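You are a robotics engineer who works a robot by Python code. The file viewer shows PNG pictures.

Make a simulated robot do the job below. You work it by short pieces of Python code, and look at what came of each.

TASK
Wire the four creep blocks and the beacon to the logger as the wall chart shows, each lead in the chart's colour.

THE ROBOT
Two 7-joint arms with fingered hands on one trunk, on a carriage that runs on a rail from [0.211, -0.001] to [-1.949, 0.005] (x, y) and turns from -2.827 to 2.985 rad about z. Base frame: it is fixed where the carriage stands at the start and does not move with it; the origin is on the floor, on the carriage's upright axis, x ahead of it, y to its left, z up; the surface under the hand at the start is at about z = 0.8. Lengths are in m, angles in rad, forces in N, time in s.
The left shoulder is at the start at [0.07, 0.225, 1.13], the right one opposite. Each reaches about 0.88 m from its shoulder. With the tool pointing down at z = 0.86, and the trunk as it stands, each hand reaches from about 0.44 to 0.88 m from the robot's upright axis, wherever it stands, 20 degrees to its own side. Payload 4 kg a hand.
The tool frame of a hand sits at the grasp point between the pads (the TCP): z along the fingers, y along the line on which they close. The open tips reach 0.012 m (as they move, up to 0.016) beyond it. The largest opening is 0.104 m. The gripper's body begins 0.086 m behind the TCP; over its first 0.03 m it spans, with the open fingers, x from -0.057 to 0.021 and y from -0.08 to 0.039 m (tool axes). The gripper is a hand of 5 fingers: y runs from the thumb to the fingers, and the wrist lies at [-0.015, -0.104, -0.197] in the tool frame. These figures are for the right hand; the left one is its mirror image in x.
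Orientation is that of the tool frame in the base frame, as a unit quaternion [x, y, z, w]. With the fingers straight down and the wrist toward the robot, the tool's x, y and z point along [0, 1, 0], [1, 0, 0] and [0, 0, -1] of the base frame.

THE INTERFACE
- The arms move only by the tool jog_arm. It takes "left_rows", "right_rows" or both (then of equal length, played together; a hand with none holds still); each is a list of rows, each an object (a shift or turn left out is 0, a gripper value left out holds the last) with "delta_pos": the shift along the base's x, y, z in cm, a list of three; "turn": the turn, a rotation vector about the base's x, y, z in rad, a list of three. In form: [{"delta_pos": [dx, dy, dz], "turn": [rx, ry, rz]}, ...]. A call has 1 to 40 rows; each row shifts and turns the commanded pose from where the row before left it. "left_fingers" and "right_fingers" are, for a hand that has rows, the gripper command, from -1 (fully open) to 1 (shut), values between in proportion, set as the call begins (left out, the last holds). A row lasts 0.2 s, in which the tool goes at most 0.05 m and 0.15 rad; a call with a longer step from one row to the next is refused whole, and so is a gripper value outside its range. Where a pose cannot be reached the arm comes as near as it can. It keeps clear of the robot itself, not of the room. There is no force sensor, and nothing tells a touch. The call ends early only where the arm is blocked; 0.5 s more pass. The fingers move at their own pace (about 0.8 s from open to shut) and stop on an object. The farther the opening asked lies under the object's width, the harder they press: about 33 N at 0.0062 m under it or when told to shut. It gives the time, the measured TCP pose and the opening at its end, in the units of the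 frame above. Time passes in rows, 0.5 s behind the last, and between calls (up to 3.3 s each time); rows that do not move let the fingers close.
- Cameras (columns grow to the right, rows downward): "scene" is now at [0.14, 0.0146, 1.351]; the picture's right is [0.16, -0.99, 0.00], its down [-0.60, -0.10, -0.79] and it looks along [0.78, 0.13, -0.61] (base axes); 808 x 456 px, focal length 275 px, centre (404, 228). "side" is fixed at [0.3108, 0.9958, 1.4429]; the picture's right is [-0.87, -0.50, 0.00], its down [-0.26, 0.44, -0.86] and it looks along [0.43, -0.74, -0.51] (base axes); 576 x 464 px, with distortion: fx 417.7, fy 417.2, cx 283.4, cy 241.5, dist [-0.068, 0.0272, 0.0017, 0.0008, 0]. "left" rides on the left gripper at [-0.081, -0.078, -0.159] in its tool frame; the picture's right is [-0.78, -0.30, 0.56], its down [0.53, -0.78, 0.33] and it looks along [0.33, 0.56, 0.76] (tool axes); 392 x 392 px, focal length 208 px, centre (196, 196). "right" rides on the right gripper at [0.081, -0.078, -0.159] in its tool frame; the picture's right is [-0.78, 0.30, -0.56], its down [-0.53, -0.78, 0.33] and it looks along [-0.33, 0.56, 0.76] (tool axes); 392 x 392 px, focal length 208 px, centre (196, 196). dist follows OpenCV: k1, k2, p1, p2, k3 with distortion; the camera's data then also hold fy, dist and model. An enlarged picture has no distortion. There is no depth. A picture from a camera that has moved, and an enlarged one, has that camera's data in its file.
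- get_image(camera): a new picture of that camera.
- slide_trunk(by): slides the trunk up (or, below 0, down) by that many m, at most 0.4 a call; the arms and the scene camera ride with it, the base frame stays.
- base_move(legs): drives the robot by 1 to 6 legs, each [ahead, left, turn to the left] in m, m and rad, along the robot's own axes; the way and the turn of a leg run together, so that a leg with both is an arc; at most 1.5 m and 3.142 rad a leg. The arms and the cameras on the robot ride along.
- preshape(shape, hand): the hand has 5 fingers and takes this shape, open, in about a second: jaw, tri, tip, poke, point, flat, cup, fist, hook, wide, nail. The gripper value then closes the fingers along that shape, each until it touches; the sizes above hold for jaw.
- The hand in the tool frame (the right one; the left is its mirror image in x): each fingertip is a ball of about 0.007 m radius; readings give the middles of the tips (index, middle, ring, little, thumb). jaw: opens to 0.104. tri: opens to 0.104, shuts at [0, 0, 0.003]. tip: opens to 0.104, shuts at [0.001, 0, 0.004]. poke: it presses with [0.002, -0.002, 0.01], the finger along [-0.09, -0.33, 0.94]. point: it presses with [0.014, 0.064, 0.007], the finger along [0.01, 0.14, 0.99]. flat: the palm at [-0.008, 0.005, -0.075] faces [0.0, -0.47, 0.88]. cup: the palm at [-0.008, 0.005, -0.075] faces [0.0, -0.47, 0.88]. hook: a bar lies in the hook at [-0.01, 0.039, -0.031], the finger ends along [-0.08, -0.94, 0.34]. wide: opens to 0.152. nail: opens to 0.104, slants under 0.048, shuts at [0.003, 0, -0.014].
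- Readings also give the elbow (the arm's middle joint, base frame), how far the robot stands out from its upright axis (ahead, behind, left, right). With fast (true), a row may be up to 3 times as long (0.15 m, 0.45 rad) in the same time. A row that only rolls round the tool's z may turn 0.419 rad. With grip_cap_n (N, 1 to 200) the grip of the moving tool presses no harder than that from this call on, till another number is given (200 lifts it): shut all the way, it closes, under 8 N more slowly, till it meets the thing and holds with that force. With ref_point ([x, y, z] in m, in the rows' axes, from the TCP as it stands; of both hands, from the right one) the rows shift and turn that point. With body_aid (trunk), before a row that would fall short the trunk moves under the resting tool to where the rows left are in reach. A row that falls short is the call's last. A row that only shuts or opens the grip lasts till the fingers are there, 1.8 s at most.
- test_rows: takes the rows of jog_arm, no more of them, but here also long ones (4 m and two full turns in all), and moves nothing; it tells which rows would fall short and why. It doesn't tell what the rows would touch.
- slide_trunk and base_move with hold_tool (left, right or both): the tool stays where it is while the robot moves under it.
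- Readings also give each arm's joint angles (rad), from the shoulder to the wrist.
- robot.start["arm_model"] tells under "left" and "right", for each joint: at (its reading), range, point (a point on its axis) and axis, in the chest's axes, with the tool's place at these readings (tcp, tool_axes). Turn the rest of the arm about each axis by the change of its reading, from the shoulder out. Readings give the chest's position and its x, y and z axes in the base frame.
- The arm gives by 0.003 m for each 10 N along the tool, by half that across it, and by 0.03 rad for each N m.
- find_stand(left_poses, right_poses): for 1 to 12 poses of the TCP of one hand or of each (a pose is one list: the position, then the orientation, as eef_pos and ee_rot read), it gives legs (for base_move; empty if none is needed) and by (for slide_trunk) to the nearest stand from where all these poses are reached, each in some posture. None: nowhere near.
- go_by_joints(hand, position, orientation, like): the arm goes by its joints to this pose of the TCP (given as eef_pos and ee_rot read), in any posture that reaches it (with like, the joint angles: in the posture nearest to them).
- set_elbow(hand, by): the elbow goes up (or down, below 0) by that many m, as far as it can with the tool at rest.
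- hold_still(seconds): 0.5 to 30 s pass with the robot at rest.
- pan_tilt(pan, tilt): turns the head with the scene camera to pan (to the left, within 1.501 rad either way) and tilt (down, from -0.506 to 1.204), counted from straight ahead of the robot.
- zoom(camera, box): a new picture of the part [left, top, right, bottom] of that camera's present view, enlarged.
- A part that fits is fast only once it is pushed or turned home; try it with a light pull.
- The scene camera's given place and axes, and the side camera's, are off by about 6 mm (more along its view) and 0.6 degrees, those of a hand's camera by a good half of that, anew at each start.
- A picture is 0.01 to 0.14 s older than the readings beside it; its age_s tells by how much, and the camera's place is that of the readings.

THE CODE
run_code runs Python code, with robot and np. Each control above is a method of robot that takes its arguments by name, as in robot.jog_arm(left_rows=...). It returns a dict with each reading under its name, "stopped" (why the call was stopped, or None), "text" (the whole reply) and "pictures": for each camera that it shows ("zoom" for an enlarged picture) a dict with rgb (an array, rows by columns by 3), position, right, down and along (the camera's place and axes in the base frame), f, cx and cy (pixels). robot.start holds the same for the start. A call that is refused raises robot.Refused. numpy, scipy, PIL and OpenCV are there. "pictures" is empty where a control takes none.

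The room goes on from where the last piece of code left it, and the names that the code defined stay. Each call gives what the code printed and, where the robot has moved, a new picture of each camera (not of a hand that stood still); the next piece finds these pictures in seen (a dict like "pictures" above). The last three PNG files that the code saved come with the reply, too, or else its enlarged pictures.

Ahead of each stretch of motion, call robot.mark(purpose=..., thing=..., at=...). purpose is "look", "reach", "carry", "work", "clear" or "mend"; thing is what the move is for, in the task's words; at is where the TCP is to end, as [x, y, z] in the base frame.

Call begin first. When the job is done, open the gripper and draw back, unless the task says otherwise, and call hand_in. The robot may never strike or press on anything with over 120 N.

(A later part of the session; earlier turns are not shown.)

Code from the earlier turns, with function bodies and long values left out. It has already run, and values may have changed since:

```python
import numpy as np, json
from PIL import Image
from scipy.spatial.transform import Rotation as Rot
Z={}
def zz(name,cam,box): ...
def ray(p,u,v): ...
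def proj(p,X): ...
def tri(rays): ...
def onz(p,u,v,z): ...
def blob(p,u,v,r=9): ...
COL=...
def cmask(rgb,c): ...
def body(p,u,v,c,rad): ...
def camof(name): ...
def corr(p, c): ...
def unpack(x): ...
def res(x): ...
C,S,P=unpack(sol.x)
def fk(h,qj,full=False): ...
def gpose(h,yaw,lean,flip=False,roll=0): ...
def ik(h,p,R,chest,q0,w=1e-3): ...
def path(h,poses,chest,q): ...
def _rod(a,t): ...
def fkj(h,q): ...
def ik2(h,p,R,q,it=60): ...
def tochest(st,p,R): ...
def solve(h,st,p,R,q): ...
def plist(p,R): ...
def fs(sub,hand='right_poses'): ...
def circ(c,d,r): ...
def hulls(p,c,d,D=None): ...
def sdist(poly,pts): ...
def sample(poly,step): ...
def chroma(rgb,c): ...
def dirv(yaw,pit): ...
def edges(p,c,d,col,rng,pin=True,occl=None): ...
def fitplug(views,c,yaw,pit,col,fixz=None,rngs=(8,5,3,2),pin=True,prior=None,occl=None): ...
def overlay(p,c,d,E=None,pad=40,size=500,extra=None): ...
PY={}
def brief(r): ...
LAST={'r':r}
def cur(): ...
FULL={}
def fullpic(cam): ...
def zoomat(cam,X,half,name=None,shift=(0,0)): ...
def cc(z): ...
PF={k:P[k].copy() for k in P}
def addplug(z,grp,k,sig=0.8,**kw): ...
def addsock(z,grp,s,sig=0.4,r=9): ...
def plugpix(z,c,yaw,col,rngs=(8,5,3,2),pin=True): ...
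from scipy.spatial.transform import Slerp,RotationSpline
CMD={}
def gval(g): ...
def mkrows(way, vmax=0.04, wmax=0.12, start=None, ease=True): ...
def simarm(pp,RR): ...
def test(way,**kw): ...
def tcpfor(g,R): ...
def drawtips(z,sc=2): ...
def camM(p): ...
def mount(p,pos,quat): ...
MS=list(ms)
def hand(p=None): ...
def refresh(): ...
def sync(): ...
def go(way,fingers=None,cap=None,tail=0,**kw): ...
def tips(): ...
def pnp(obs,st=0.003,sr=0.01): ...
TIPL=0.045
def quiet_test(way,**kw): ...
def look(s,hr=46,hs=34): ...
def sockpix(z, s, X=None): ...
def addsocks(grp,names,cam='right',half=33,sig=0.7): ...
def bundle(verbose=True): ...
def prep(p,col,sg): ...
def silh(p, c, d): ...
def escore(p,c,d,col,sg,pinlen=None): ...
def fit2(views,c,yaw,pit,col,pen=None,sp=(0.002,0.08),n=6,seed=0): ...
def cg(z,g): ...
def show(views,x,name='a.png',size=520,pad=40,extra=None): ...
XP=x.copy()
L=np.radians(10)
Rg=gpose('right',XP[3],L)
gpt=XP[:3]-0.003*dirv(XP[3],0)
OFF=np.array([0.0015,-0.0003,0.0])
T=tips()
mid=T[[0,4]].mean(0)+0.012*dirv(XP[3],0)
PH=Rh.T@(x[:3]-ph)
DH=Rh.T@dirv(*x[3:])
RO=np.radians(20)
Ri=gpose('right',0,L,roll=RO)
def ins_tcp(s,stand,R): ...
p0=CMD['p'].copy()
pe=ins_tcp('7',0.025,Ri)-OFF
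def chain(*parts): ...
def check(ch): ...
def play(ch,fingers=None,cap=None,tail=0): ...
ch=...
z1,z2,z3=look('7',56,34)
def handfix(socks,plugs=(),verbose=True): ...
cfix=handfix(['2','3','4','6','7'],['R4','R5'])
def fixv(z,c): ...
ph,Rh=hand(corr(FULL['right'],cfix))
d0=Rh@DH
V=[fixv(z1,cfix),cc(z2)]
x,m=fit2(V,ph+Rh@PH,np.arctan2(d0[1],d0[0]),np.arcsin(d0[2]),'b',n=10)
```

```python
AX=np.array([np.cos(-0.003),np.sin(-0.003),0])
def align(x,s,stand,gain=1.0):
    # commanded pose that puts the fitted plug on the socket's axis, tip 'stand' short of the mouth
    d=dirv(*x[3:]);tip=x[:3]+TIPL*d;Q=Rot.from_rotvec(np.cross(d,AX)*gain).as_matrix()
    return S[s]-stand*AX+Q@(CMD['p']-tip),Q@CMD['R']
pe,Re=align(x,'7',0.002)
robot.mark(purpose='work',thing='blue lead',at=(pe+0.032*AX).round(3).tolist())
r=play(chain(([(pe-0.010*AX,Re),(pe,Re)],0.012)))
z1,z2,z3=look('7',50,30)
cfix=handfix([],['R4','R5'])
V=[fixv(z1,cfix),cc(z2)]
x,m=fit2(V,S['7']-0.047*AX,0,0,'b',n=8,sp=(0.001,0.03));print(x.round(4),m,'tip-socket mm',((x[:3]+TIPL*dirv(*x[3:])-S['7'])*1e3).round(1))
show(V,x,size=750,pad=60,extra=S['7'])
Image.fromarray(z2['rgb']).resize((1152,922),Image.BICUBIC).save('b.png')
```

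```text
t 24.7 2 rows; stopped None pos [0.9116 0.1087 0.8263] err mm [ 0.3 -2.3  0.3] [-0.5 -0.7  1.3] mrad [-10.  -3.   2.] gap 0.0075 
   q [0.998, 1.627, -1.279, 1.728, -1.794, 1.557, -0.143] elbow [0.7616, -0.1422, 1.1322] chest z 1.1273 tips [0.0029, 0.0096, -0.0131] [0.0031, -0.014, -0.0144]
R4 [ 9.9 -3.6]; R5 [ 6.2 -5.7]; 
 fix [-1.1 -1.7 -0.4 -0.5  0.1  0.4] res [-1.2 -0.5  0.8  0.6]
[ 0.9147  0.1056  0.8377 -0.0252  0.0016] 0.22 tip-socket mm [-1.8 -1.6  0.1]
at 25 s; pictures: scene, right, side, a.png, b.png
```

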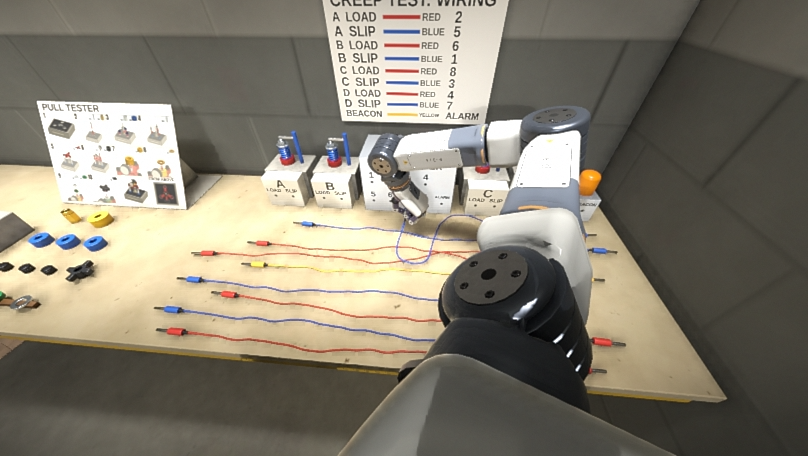

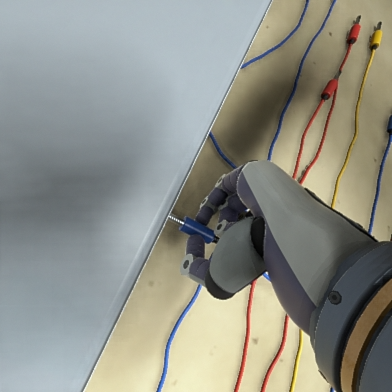

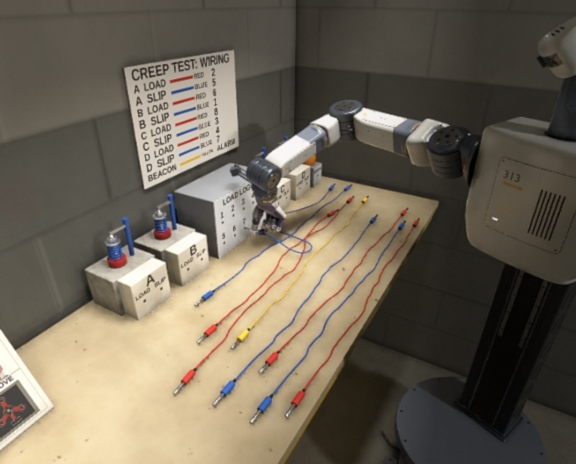

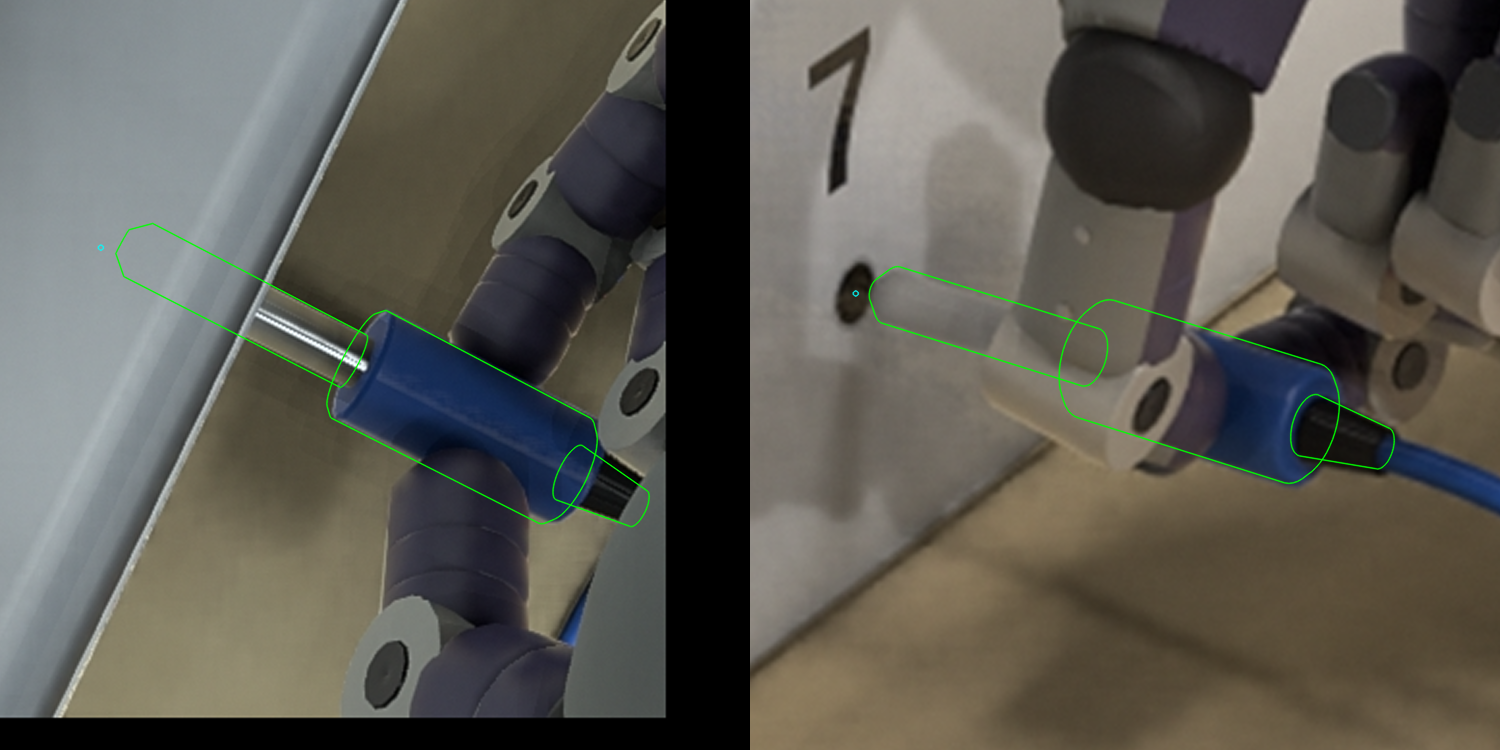

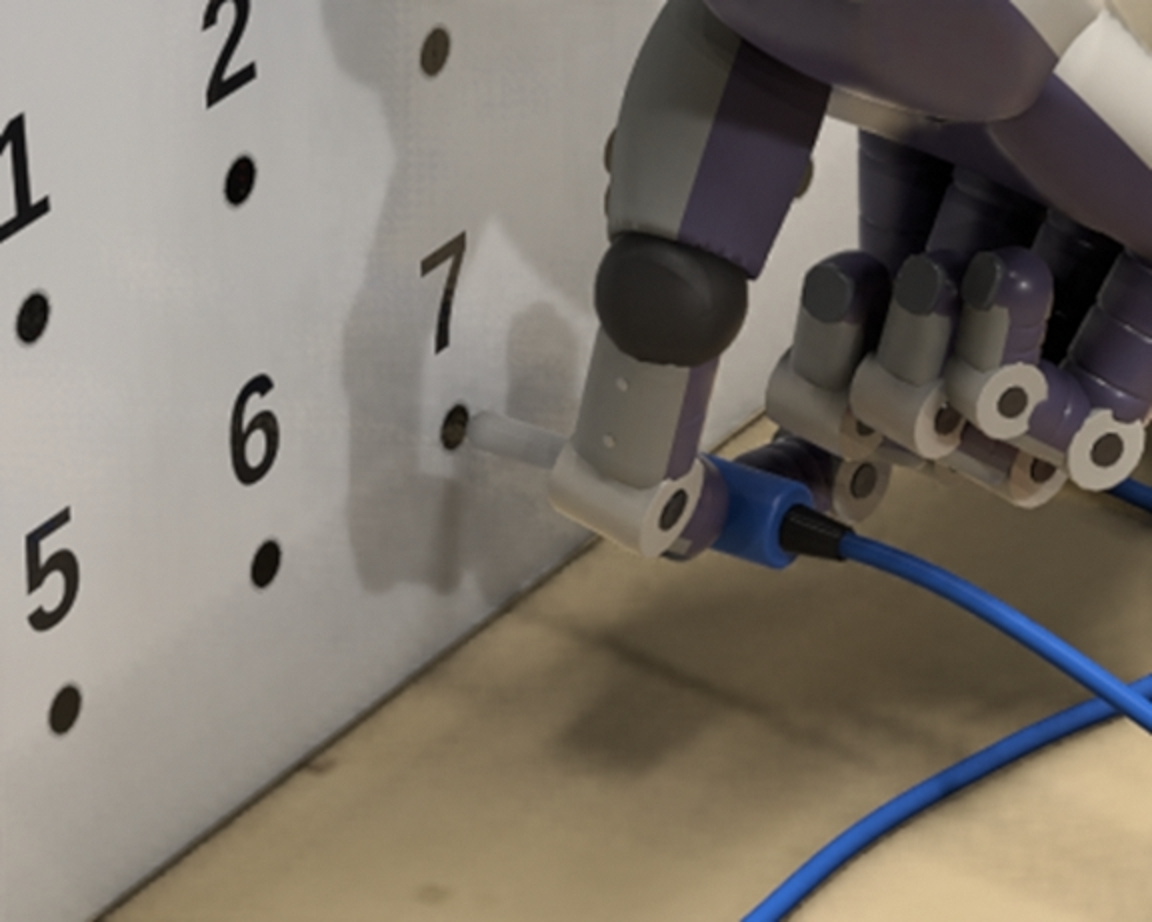

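```python
pe=CMD['p']+[0,0.0008,-0.0005]
r=play(chain(([(pe+0.003*AX,CMD['R'])],0.004),([(pe+0.016*AX,CMD['R'])],0.005)))
z1,z2,z3=look('7',50,30)
def sidefit(z,s,depth,col):
    # plug on the socket's axis except along the side camera's blind direction
    v=cc(z);c0=S[s]+(depth-TIPL)*AX
    x,m=fit2([v],c0,0,0,col,n=6,sp=(0.0015,0.02),pen=lambda x:((x[1]-c0[1])/0.002)**2*0.1+(x[3]/0.03)**2*0.02)
    print('depth mm %.1f'%((x[0]+TIPL-S[s][0])*1e3),'dz %.1f'%((x[2]-c0[2])*1e3),'yaw,pitch',x[3:].round(3),m);return x
x=sidefit(z2,'7',0.014,'b')
show([cc(z1),cc(z2)],x,size=750,pad=60,extra=S['7'])
```

```text
t 26.1 4 rows; stopped None pos [0.9258 0.1103 0.8267] err mm [-1.5 -1.4  1.1] [-2.   0.2  1.4] mrad [-9. -1.  0.] gap 0.0076 
   q [0.997, 1.604, -1.271, 1.663, -1.799, 1.555, -0.188] elbow [0.7629, -0.1388, 1.1272] chest z 1.1279 tips [0.0029, 0.0096, -0.0131] [0.0011, -0.014, -0.0153]
depth mm 12.5 dz -1.1 yaw,pitch [-0.002  0.036] 0.2
at 26 s; pictures: scene, right, side, a.png
```

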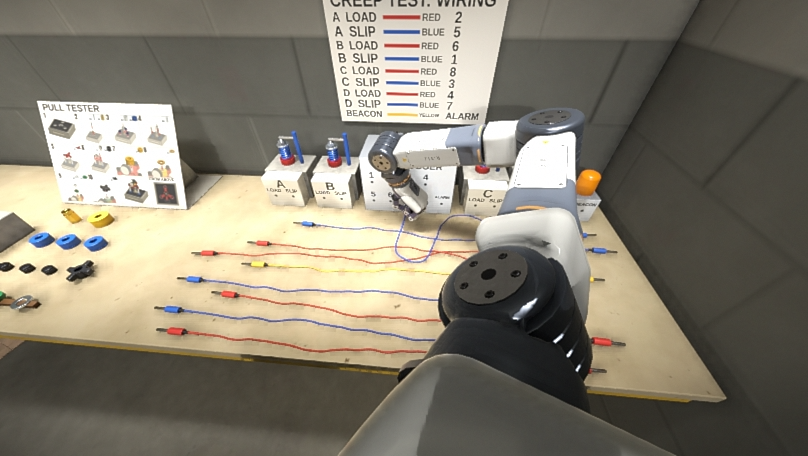

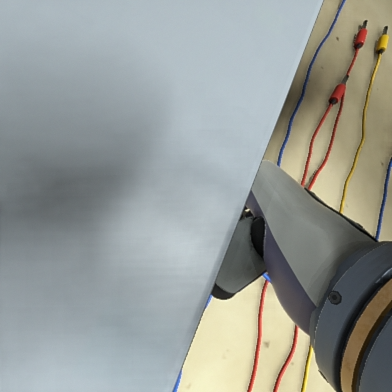

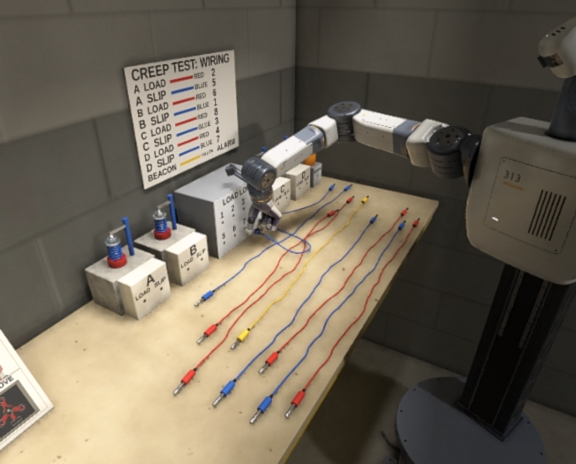

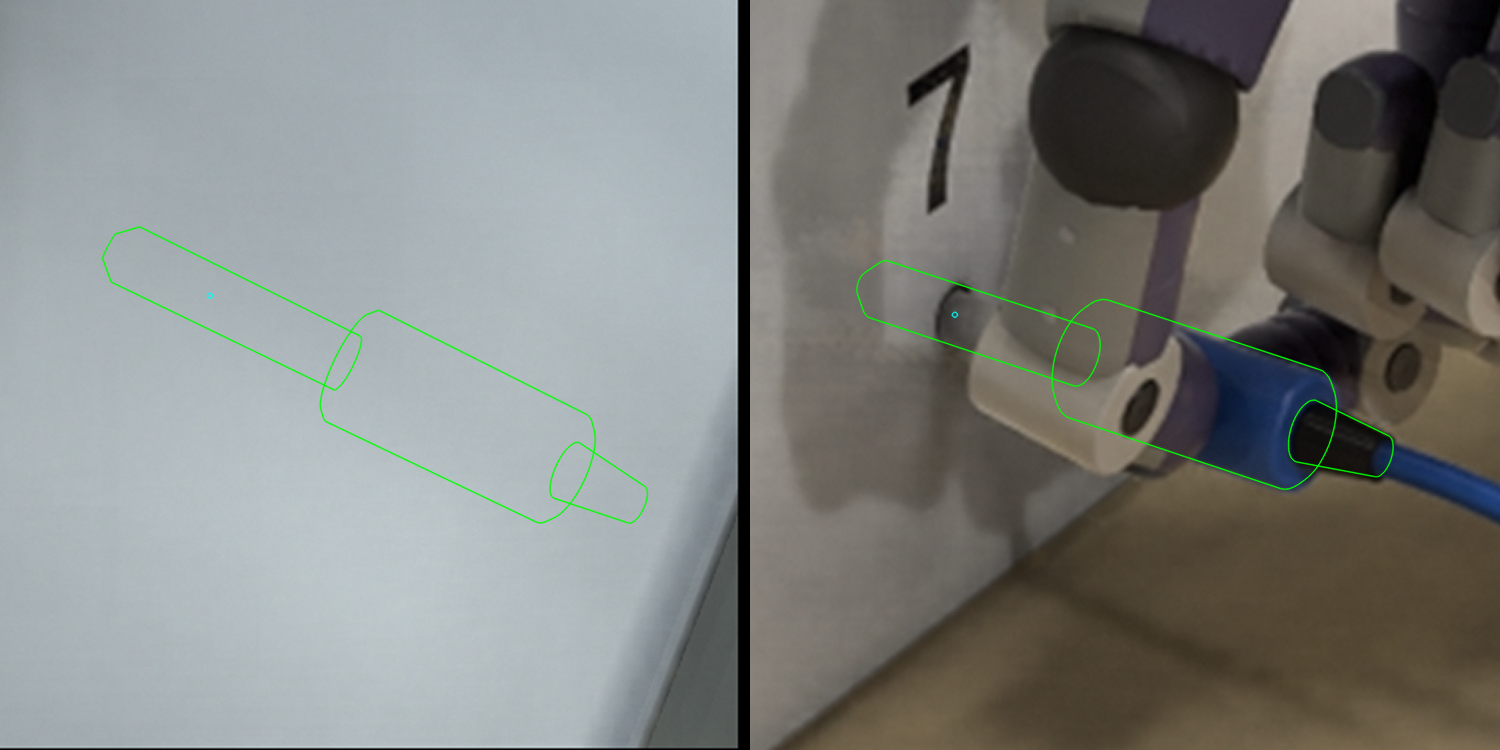

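```python
pe=CMD['p']+[0,0,0.0005]
r=play(chain(([(pe+0.0195*AX,CMD['R'])],0.005,dict(ease=False))),fingers=1.0,cap=15)
z1,z2,z3=look('7',50,30)
x=sidefit(z2,'7',0.028,'b')
show([cc(z2),cc(z3)],x,size=750,pad=80,extra=S['7'])
```

```text
t 27.4 4 rows; stopped None pos [0.9436 0.1106 0.8266] err mm [-3.2 -1.   0.5] [-2.6  0.1  1.6] mrad [-9.  0.  1.] gap 0.0072 
   q [0.998, 1.583, -1.26, 1.592, -1.803, 1.559, -0.241] elbow [0.7624, -0.1337, 1.1244] chest z 1.1276 tips [0.0026, 0.0099, -0.0149] [0.0001, -0.0134, -0.0161]
depth mm 26.1 dz 0.9 yaw,pitch [-0.004  0.066] 0.19
at 27 s; pictures: scene, right, side, a.png
```

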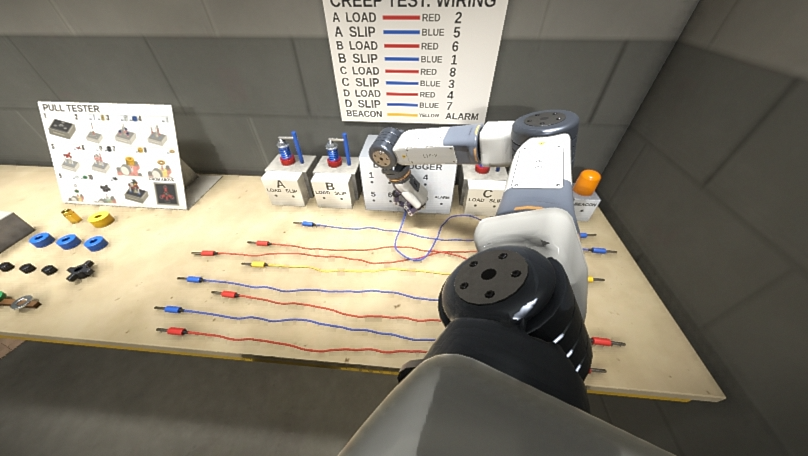

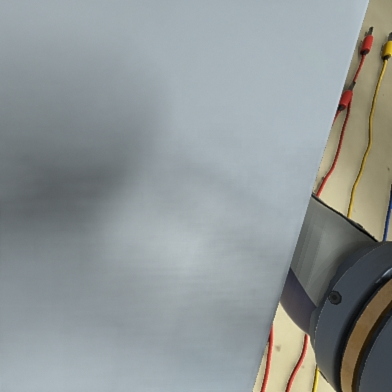

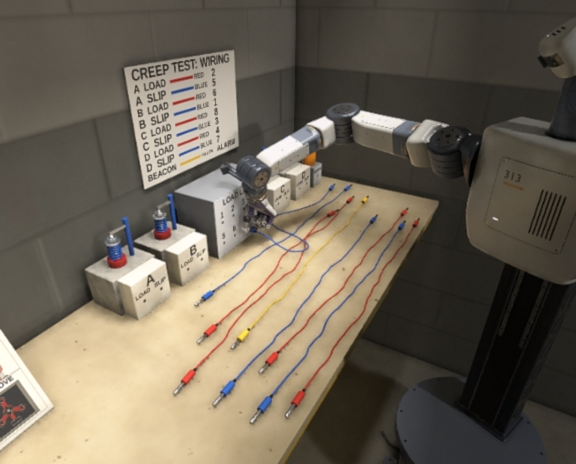

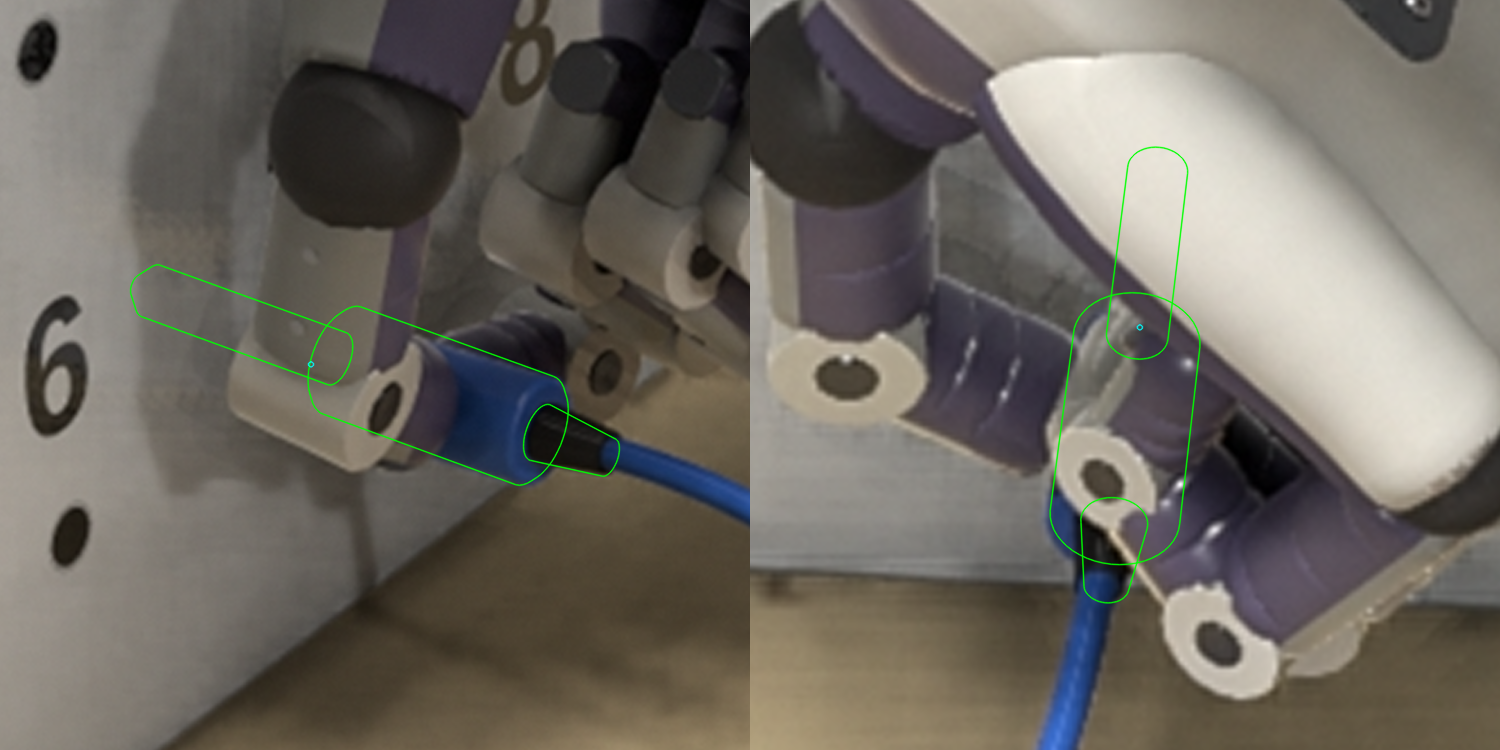

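```python
def sidefit(z,s,depth,col):
    v=cc(z);c0=S[s]+(depth-TIPL)*AX
    def pen(x):
        d=dirv(*x[3:]);m=x[:3]+d*(S[s][0]-x[0])/d[0]-S[s]
        return (m[1]**2+m[2]**2)/0.0005**2*0.02+((x[3]/0.02)**2+(x[4]/0.03)**2)*0.01
    x,m=fit2([v],c0,0,0,col,n=6,sp=(0.0015,0.01),pen=pen)
    print('depth mm %.1f'%((x[0]+TIPL-S[s][0])*1e3),'dz %.1f'%((x[2]-c0[2])*1e3),'yaw,pitch',x[3:].round(3),m);return x
x=sidefit(z2,'7',0.027,'b');zprev=z2
r=play(chain(([(CMD['p']+0.004*AX,CMD['R'])],0.002)),fingers=1.0,cap=25)
z1,z2,z3=look('7',50,30)
x=sidefit(z2,'7',0.028,'b')
show([cc(zprev),cc(z2)],x,size=750,pad=80,extra=S['7'])
```

```text
depth mm 26.2 dz 0.1 yaw,pitch [-0.    -0.007] 0.18
t 28.2 2 rows; stopped None pos [0.9493 0.1113 0.8271] err mm [-1.5 -0.3  1.1] [-3.7  0.4  0.8] mrad [-9. -3. -0.] gap 0.0064 
   q [0.998, 1.578, -1.257, 1.573, -1.805, 1.559, -0.253] elbow [0.7639, -0.1309, 1.1242] chest z 1.1276 tips [0.0035, 0.0085, -0.0139] [0.0015, -0.012, -0.0165]
depth mm 31.4 dz 0.1 yaw,pitch [ 0.002 -0.002] 0.17
at 28 s; pictures: scene, right, side, a.png
```

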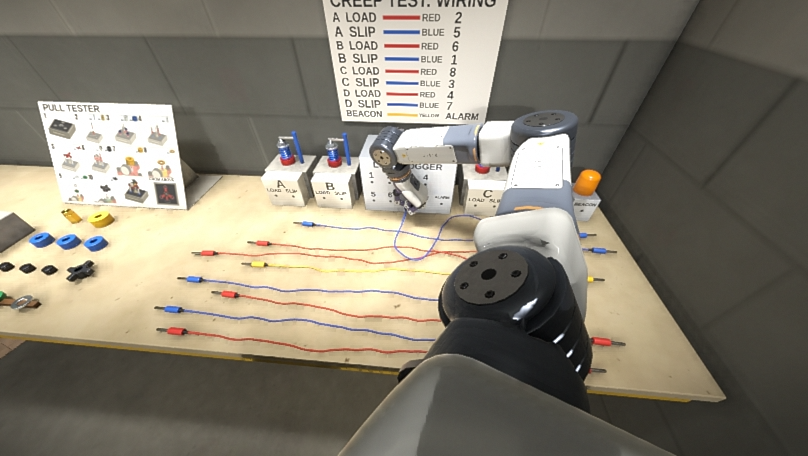

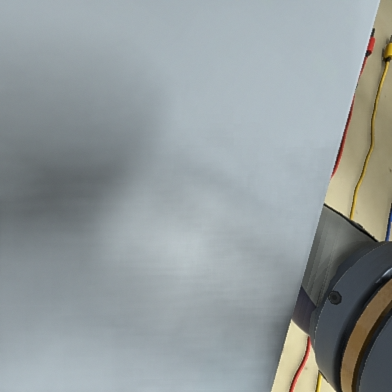

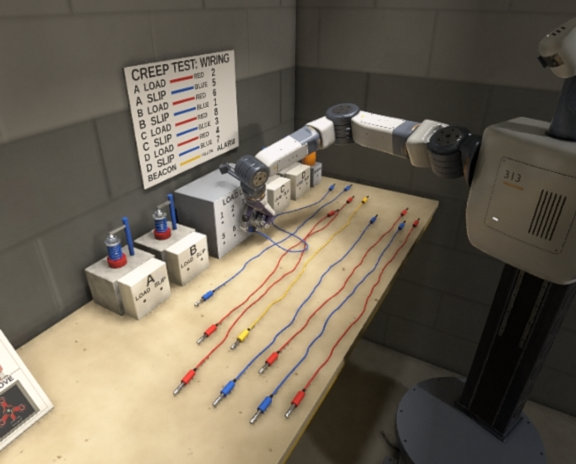

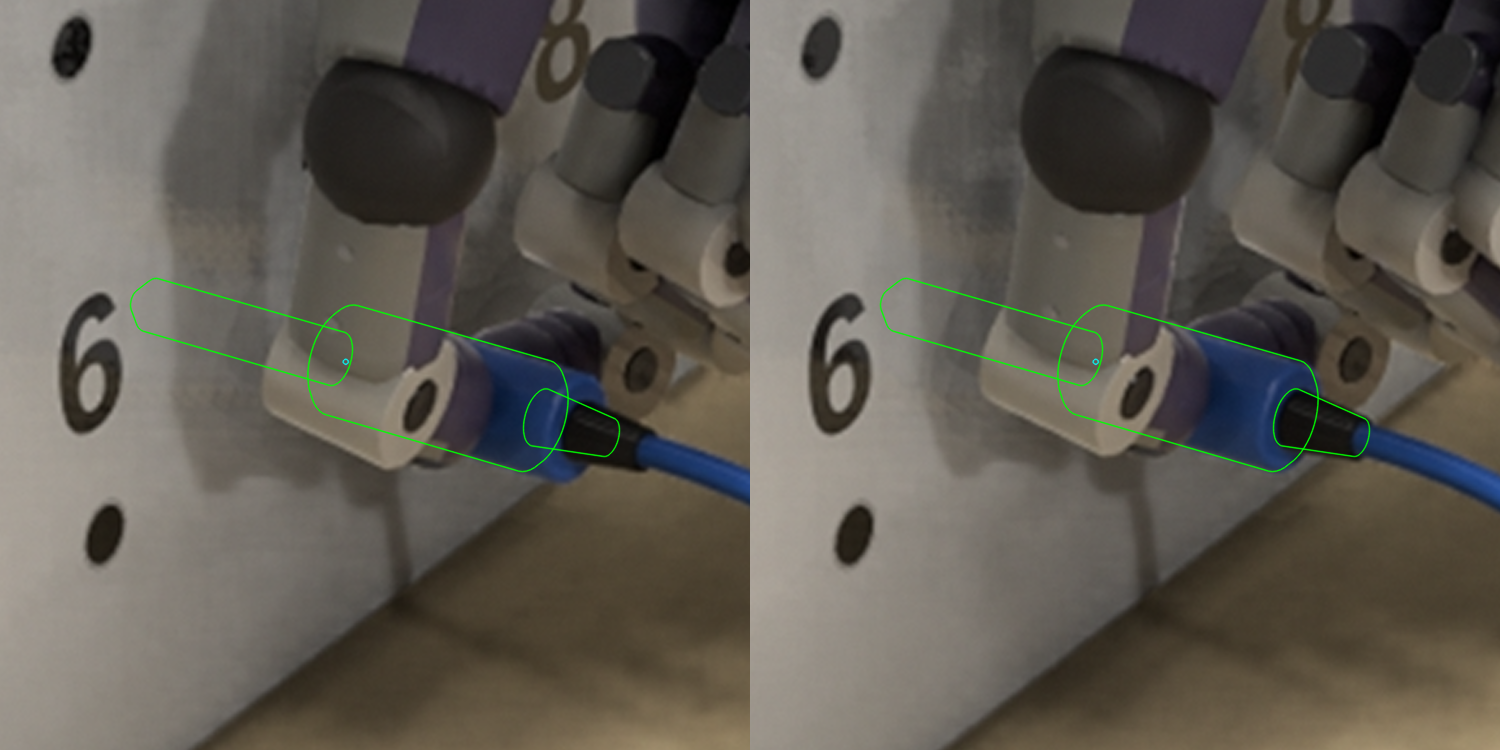

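```python
r=play(chain(([(CMD['p']-0.006*AX,CMD['R'])],0.003)),fingers=1.0,cap=2.5)
z1,z2,z3=look('7',50,30)
x=sidefit(z2,'7',0.029,'b')
show([cc(z2)],x,size=750,pad=80,extra=S['7'])
```

```text
t 29.1 2 rows; stopped None pos [0.9471 0.1105 0.8272] err mm [ 2.3 -1.1  1.2] [0.6 0.2 1.6] mrad [-8. -4.  2.] gap 0.007 
   q [0.998, 1.585, -1.257, 1.59, -1.806, 1.557, -0.244] elbow [0.764, -0.1374, 1.1267] chest z 1.1283 tips [0.0031, 0.0102, -0.0134] [0.0032, -0.0135, -0.0151]
depth mm 31.4 dz 0.0 yaw,pitch [-0.     0.001] 0.18
at 29 s; pictures: scene, side, a.png
```

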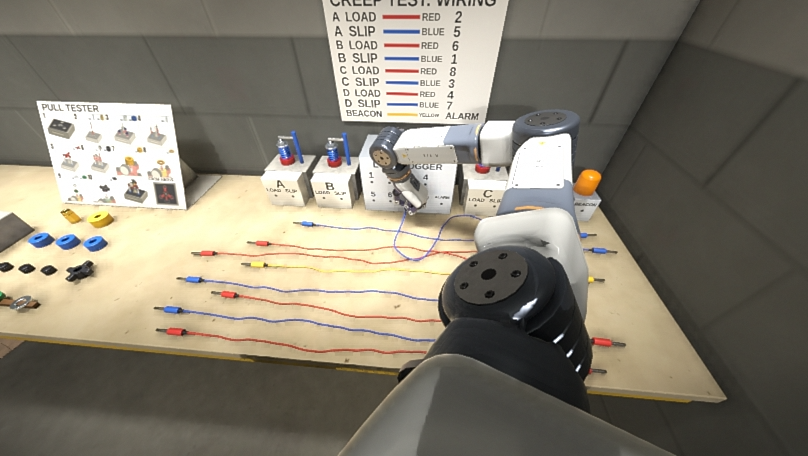

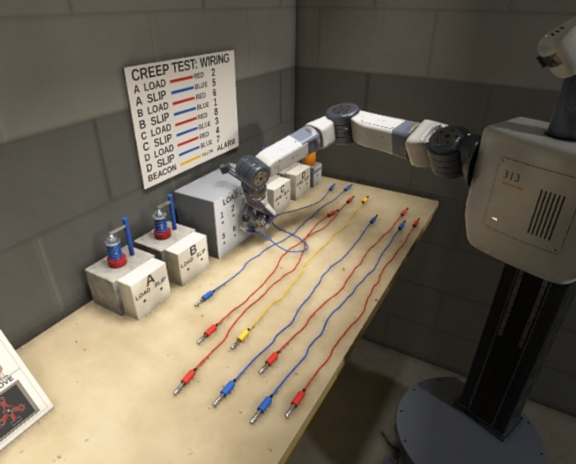

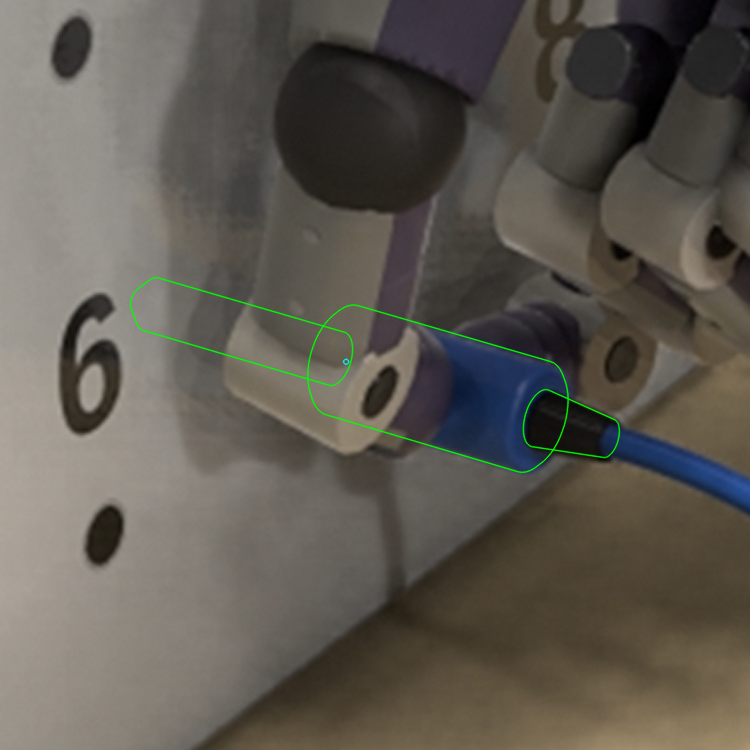

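```python
a=robot.zoom(camera='scene',box=[540,0,808,200])['pictures']['zoom'];a['cam']='scene'
b=robot.zoom(camera='side',box=[250,0,374,100])['pictures']['zoom'];b['cam']='side'
c=robot.zoom(camera='side',box=[215,140,315,220])['pictures']['zoom'];c['cam']='side'
ZA,ZB,ZC=a,b,c
```

```text
at 29 s; pictures: 229_zoom.png, 230_zoom.png, 231_zoom.png
```

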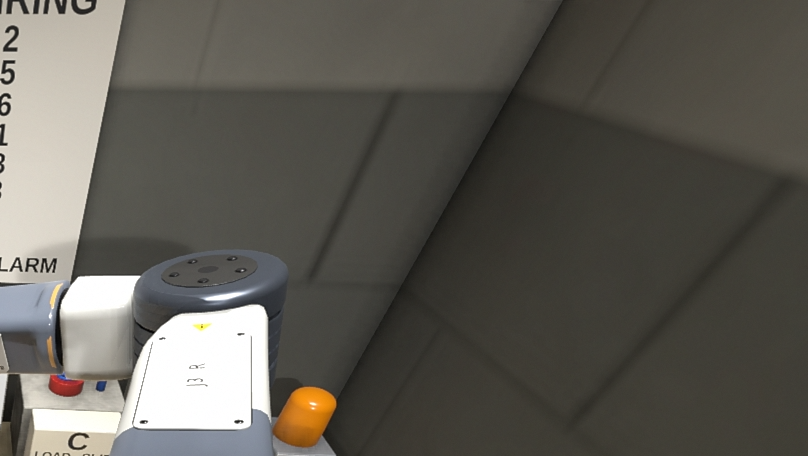

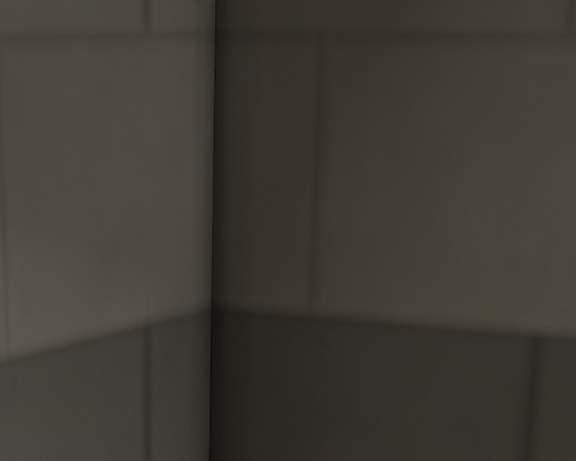

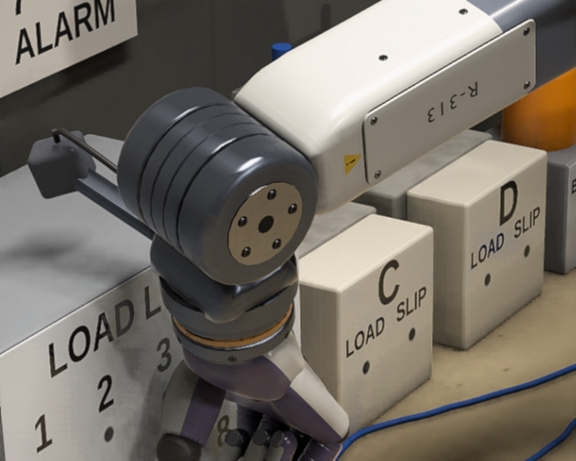

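```python
print('corner',tri([ray(cc(ZA),511,93),ray(cc(ZB),211,309)]))
print('wall band',onz(cc(ZA),800,180,1.17),onz(cc(ZB),570,336,1.17))
for nm,a,b in [('post D',('scR',496,100),('sideCD',242,36)),('spring D top',('scR',424,120),('sideCD',209,78)),('beacon top',('scR',612,214),('sideCD',361,93)),('D box corner',('scR',342,251),('sideCD',291,235))]:
    print(nm,tri([ray(cc(Z[k]),u,v) for k,u,v in (a,b)]))
zs=zoomat('side',(PF['R1']+PF['R2'])/2,30)
for k in ['R1','R2']:
    x,m=fit2([cc(zs)],PF[k],PY[k],0,'b',pen=lambda x:((x[2]-0.8045)/0.0003)**2*0.05+(x[4]/0.01)**2*0.05,n=4);print(k,x.round(4),PF[k].round(4),round(PY[k],3),m)
```

```text
corner (array([ 1.13155735, -0.50767113,  1.21339657]), [np.float64(0.00025488784674220725), np.float64(0.0002548878467418862)])
wall band [ 1.00291882 -0.70058629  1.17      ] [ 0.90752281 -0.81178738  1.17      ]
post D (array([ 1.05471734, -0.30555881,  0.99810091]), [np.float64(1.994005616273073e-05), np.float64(1.9940056162797922e-05)])
spring D top (array([ 1.05670964, -0.26205357,  0.9791699 ]), [np.float64(0.0003252613285567355), np.float64(0.0003252613285565315)])
beacon top (array([ 0.99749057, -0.38484885,  0.9434495 ]), [np.float64(0.00010869806033682242), np.float64(0.00010869806033694763)])
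D box corner (array([ 0.96048195, -0.20379592,  0.90950175]), [np.float64(0.009266183015763606), np.float64(0.009266183015763369)])
R1 [ 0.8929 -0.3749  0.8045 -1.44   -0.0027] [ 0.8955 -0.3697  0.8043] -1.538 0.75
R2 [ 0.8392 -0.4013  0.8045 -1.6197 -0.0029] [ 0.8405 -0.401   0.8043] -1.652 0.74
at 29 s; pictures: 232_zoom.png
```

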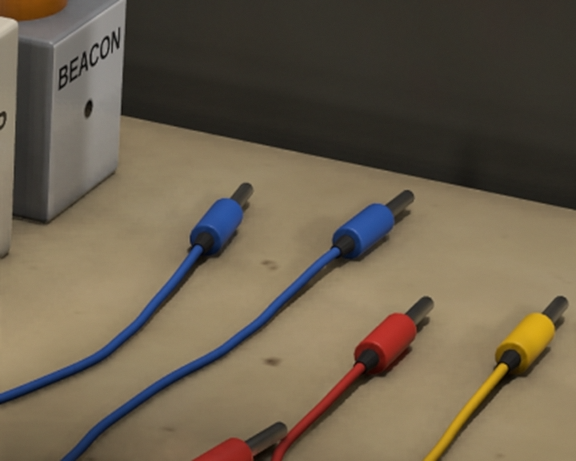

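```python
GT=np.array([0.003,-0.0012,-0.0145]);OFF=np.array([0.0005,-0.0005,0.0])
BACK=0.002
def grasp_pose(c,yaw,lean=None,roll=0,z=0.8045):
    R=gpose('right',yaw,L if lean is None else lean,roll=roll)
    g=np.array([c[0],c[1],z])-BACK*dirv(yaw,0)
    return g-R@GT-OFF,R
def retreat():
    R=CMD['R'];return (CMD['p']-R[:,2]*0.028+[-0.010,0,0],R)
def mid(a,b,t,dp=(0,0,0)):
    return (a[0]*(1-t)+b[0]*t+dp,Slerp([0,1],Rot.from_matrix([a[1],b[1]]))(t).as_matrix())
def withpause(ch,n=1): return ([{'delta_pos':[0,0,0]}]*n+ch[0],ch[1],ch[2])
pg,Rg=grasp_pose(PF['R2'],-1.64)
hov=(pg+[0,0,0.035],Rg);w1=retreat()
w2=mid(w1,hov,0.3);w2=(np.array([0.865,w2[0][1],0.89]),w2[1]);w3=mid(w1,hov,0.8);w3=(np.array([0.835,w3[0][1],0.875]),w3[1])
ch=withpause(chain(([w1],0.016),([w2,w3,hov],0.042,dict(wmax=0.135))))
check(ch)
for o in simarm(ch[1],ch[2])[::3]: print(o[0].round(2),o[3][3].round(2),o[3][5].round(2))
```

```text
17 rows ok | model err 0.0000 margin 0.28 elbow max x 0.76 min y -0.24 min z 1.13 wrist max x 0.95 min z 1.02
[ 0.99  1.58 -1.25  1.59 -1.8   1.55 -0.24] [ 0.76 -0.13  1.13] [0.9  0.15 1.04]
[ 0.97  1.69 -1.2   1.72 -1.74  1.61 -0.17] [ 0.75 -0.16  1.15] [0.88 0.12 1.07]
[ 0.86  1.99 -1.21  1.88 -1.5   1.59  0.04] [ 0.7  -0.22  1.21] [0.86 0.04 1.1 ]
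[ 0.75  2.2  -1.38  1.81 -1.27  1.47  0.06] [ 0.66 -0.24  1.27] [ 0.88 -0.07  1.1 ]
[ 0.69  2.23 -1.66  1.54 -1.03  1.42 -0.02] [ 0.66 -0.24  1.28] [ 0.91 -0.21  1.08]
[ 0.79  2.   -2.11  1.   -0.71  1.49 -0.18] [ 0.7  -0.23  1.21] [ 0.94 -0.34  1.03]
at 29 s; pictures: scene, side
```

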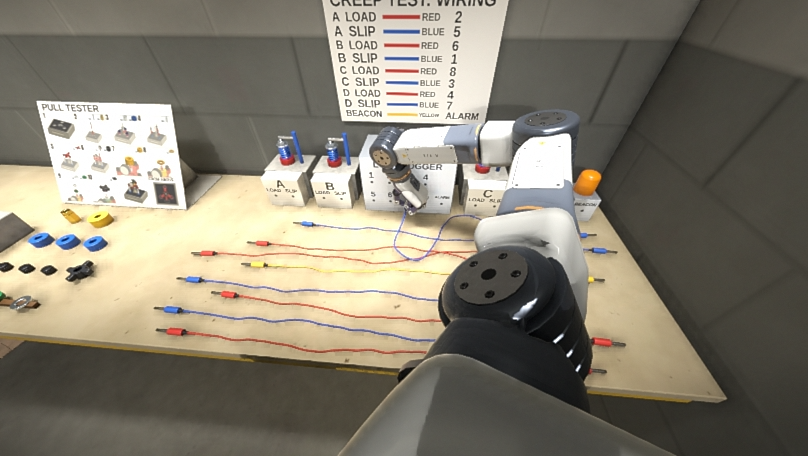

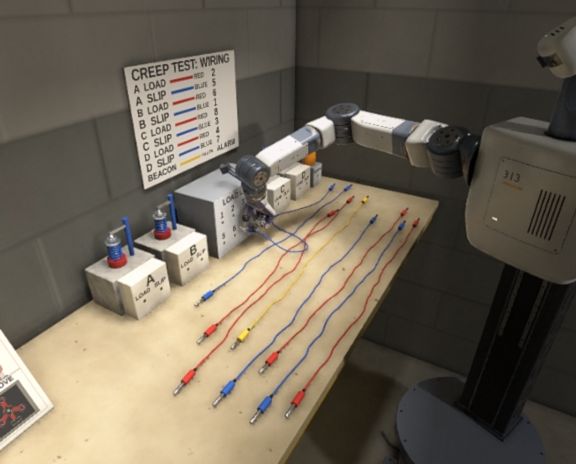

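```python
robot.mark(purpose='clear',thing='blue lead',at=w1[0].round(3).tolist())
r=play(withpause(chain(([w1],0.016))),fingers=gval(0.024))
refresh();z2=zoomat('side',S['7']-0.02*AX,30);x=sidefit(z2,'7',0.031,'b');show([cc(z2)],x,'b.png',size=600,pad=80)
ch=chain(([w2,w3,hov],0.042,dict(wmax=0.135)));assert check(ch)
robot.mark(purpose='reach',thing='second blue lead',at=pg.round(3).tolist())
r=play(ch)
refresh()
def flat(x,z=0.8045): return ((x[2]-z)/0.0003)**2*0.05+(x[4]/0.01)**2*0.05
z1=zoomat('right',PF['R2']+0.012*dirv(-1.64,0),46);z2=zoomat('side',PF['R2'],30)
x,m=fit2([cc(z1)],PF['R2'],-1.64,0,'b',pen=flat);print(x.round(4),m)
show([cc(z1),cc(z2)],x,size=700,pad=80)
```

```text
t 30.9 3 rows; stopped None pos [0.9319 0.1026 0.8529] err mm [2.  0.3 0.9] [ 1.3 -0.7  2.2] mrad [-9. -4.  0.] gap 0.0247 
   q [1.014, 1.646, -1.225, 1.679, -1.782, 1.609, -0.222] elbow [0.7557, -0.1527, 1.136] chest z 1.1282 tips [0.0023, 0.0196, -0.0132] [0.0017, -0.0202, -0.0153]
depth mm 30.7 dz -0.1 yaw,pitch [-0.015  0.002] 0.33
14 rows ok | model err 0.0000 margin 0.28 elbow max x 0.76 min y -0.24 min z 1.14 wrist max x 0.95 min z 1.02
t 34.3 14 rows; stopped None pos [ 0.8408 -0.4004  0.8254] err mm [ 1.8 -2.4  0.7] [-0.9  1.   1.9] mrad [ 0. -0.  2.] gap 0.0247 
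   q [1.295, 2.07, -2.171, 0.866, -1.1, 1.691, -0.077] elbow [0.6717, -0.2702, 1.1587] chest z 1.1314 tips [0.0023, 0.0196, -0.0132] [0.0017, -0.0202, -0.0153]
[ 8.3910e-01 -4.0080e-01  8.0450e-01 -1.6247e+00  1.0000e-04] 0.39
at 34 s; pictures: scene, right, side, b.png, a.png
```

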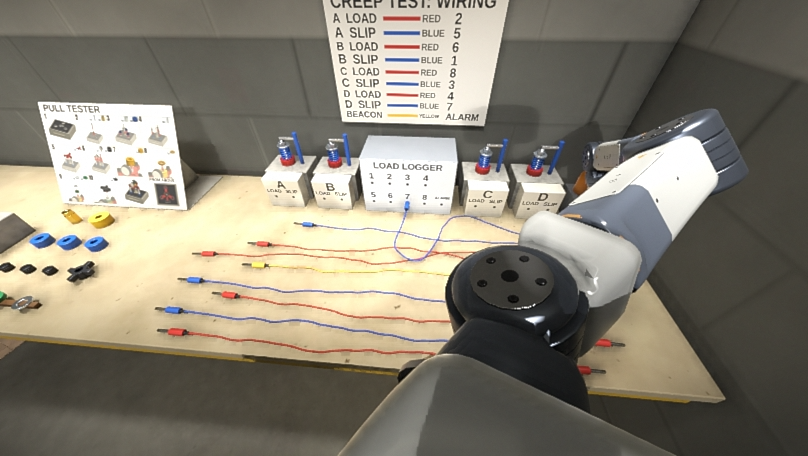

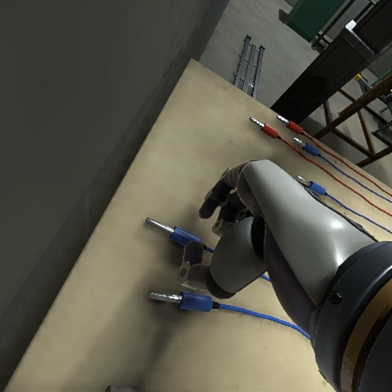

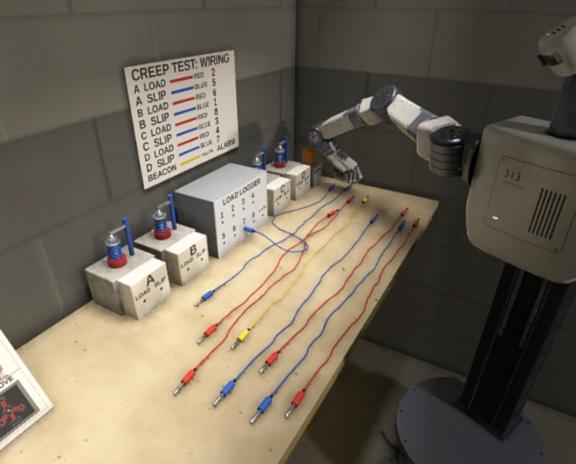

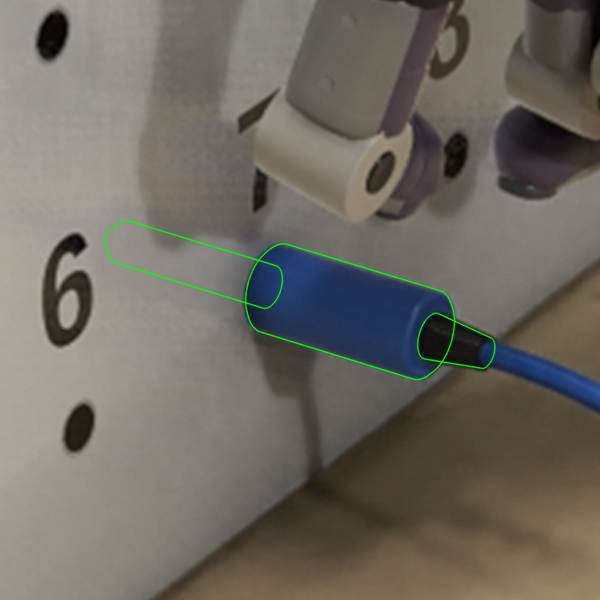

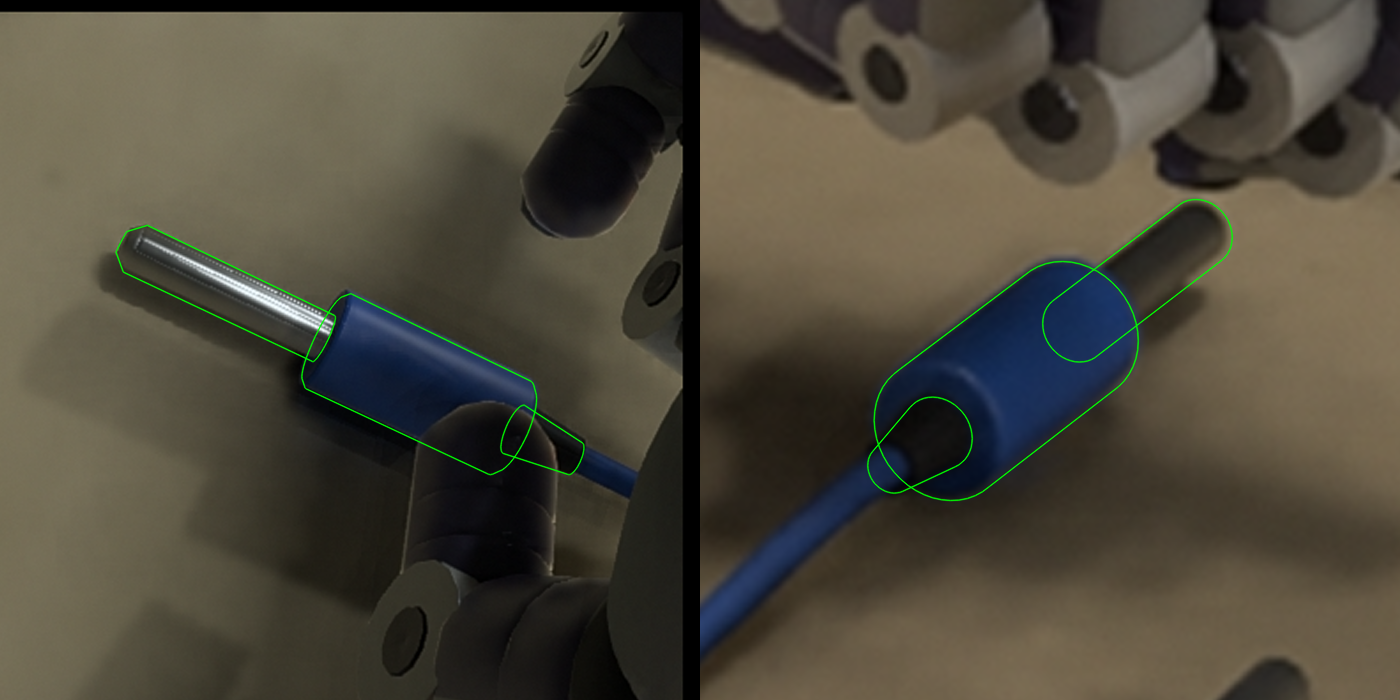

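```python
def descend(x,z=0.8045,roll=0,lean=None):
    ph,Rh=hand();R=gpose('right',x[3],L if lean is None else lean,roll=roll)
    g=np.array([x[0],x[1],z])-BACK*dirv(x[3],0);p=g-R@GT
    p[:2]+=(CMD['p']-ph)[:2]
    return p,R
def pinch(x,col,name,purpose='reach',**kw):
    p,R=descend(x,**kw)
    robot.mark(purpose=purpose,thing=name,at=p.round(3).tolist())
    ch=chain(([(p+[0,0,0.016],R),(p,R)],0.012));play(ch)
    play(chain(([(p,R)],0.01)),fingers=1.0,cap=5)
    return inhand(x,col)
def inhand(x,col):
    global PH,DH
    refresh();z1=zoomat('right',x[:3]+0.012*dirv(x[3],0),50);z2=zoomat('side',x[:3],30)
    y,m=fit2([cc(z1)],x[:3],x[3],0,col,pen=lambda x:flat(x,0.805)*0.3)
    ph,Rh=hand();PH=Rh.T@(y[:3]-ph);DH=Rh.T@dirv(*y[3:]);print('plug',y.round(4),m,'in hand',PH.round(4),DH.round(3),'tips z',tips()[[0,4],2].round(4))
    show([cc(z1),cc(z2)],y,size=700,pad=80);return y
y=pinch(x,'b','second blue lead')
```

```text
t 35.3 3 rows; stopped None pos [ 0.8378 -0.3975  0.7911] err mm [ 1.6 -1.6  1.4] [ 0.8 -0.5  3.6] mrad [-0.  3.  1.] gap 0.0246 
   q [1.422, 2.044, -2.3, 0.84, -1.119, 1.648, -0.077] elbow [0.6769, -0.2702, 1.1401] chest z 1.1308 tips [0.0018, 0.0195, -0.0137] [0.0033, -0.02, -0.015]
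t 36.1 1 rows; stopped None pos [ 0.8376 -0.3977  0.791 ] err mm [ 1.4 -1.8  1.3] [ 0.7 -0.8  3.4] mrad [0. 3. 1.] gap 0.0134 
   q [1.421, 2.044, -2.302, 0.84, -1.119, 1.648, -0.077] elbow [0.6769, -0.2702, 1.1401] chest z 1.1307 tips [0.0035, 0.0121, -0.0133] [0.0035, -0.0154, -0.0158]
plug [ 0.8381 -0.3999  0.805  -1.6306  0.    ] 0.35 in hand [ 0.0045 -0.0006 -0.0134] [0.985 0.007 0.174] tips z [0.8047 0.8071]
at 36 s; pictures: scene, right, side, a.png
```

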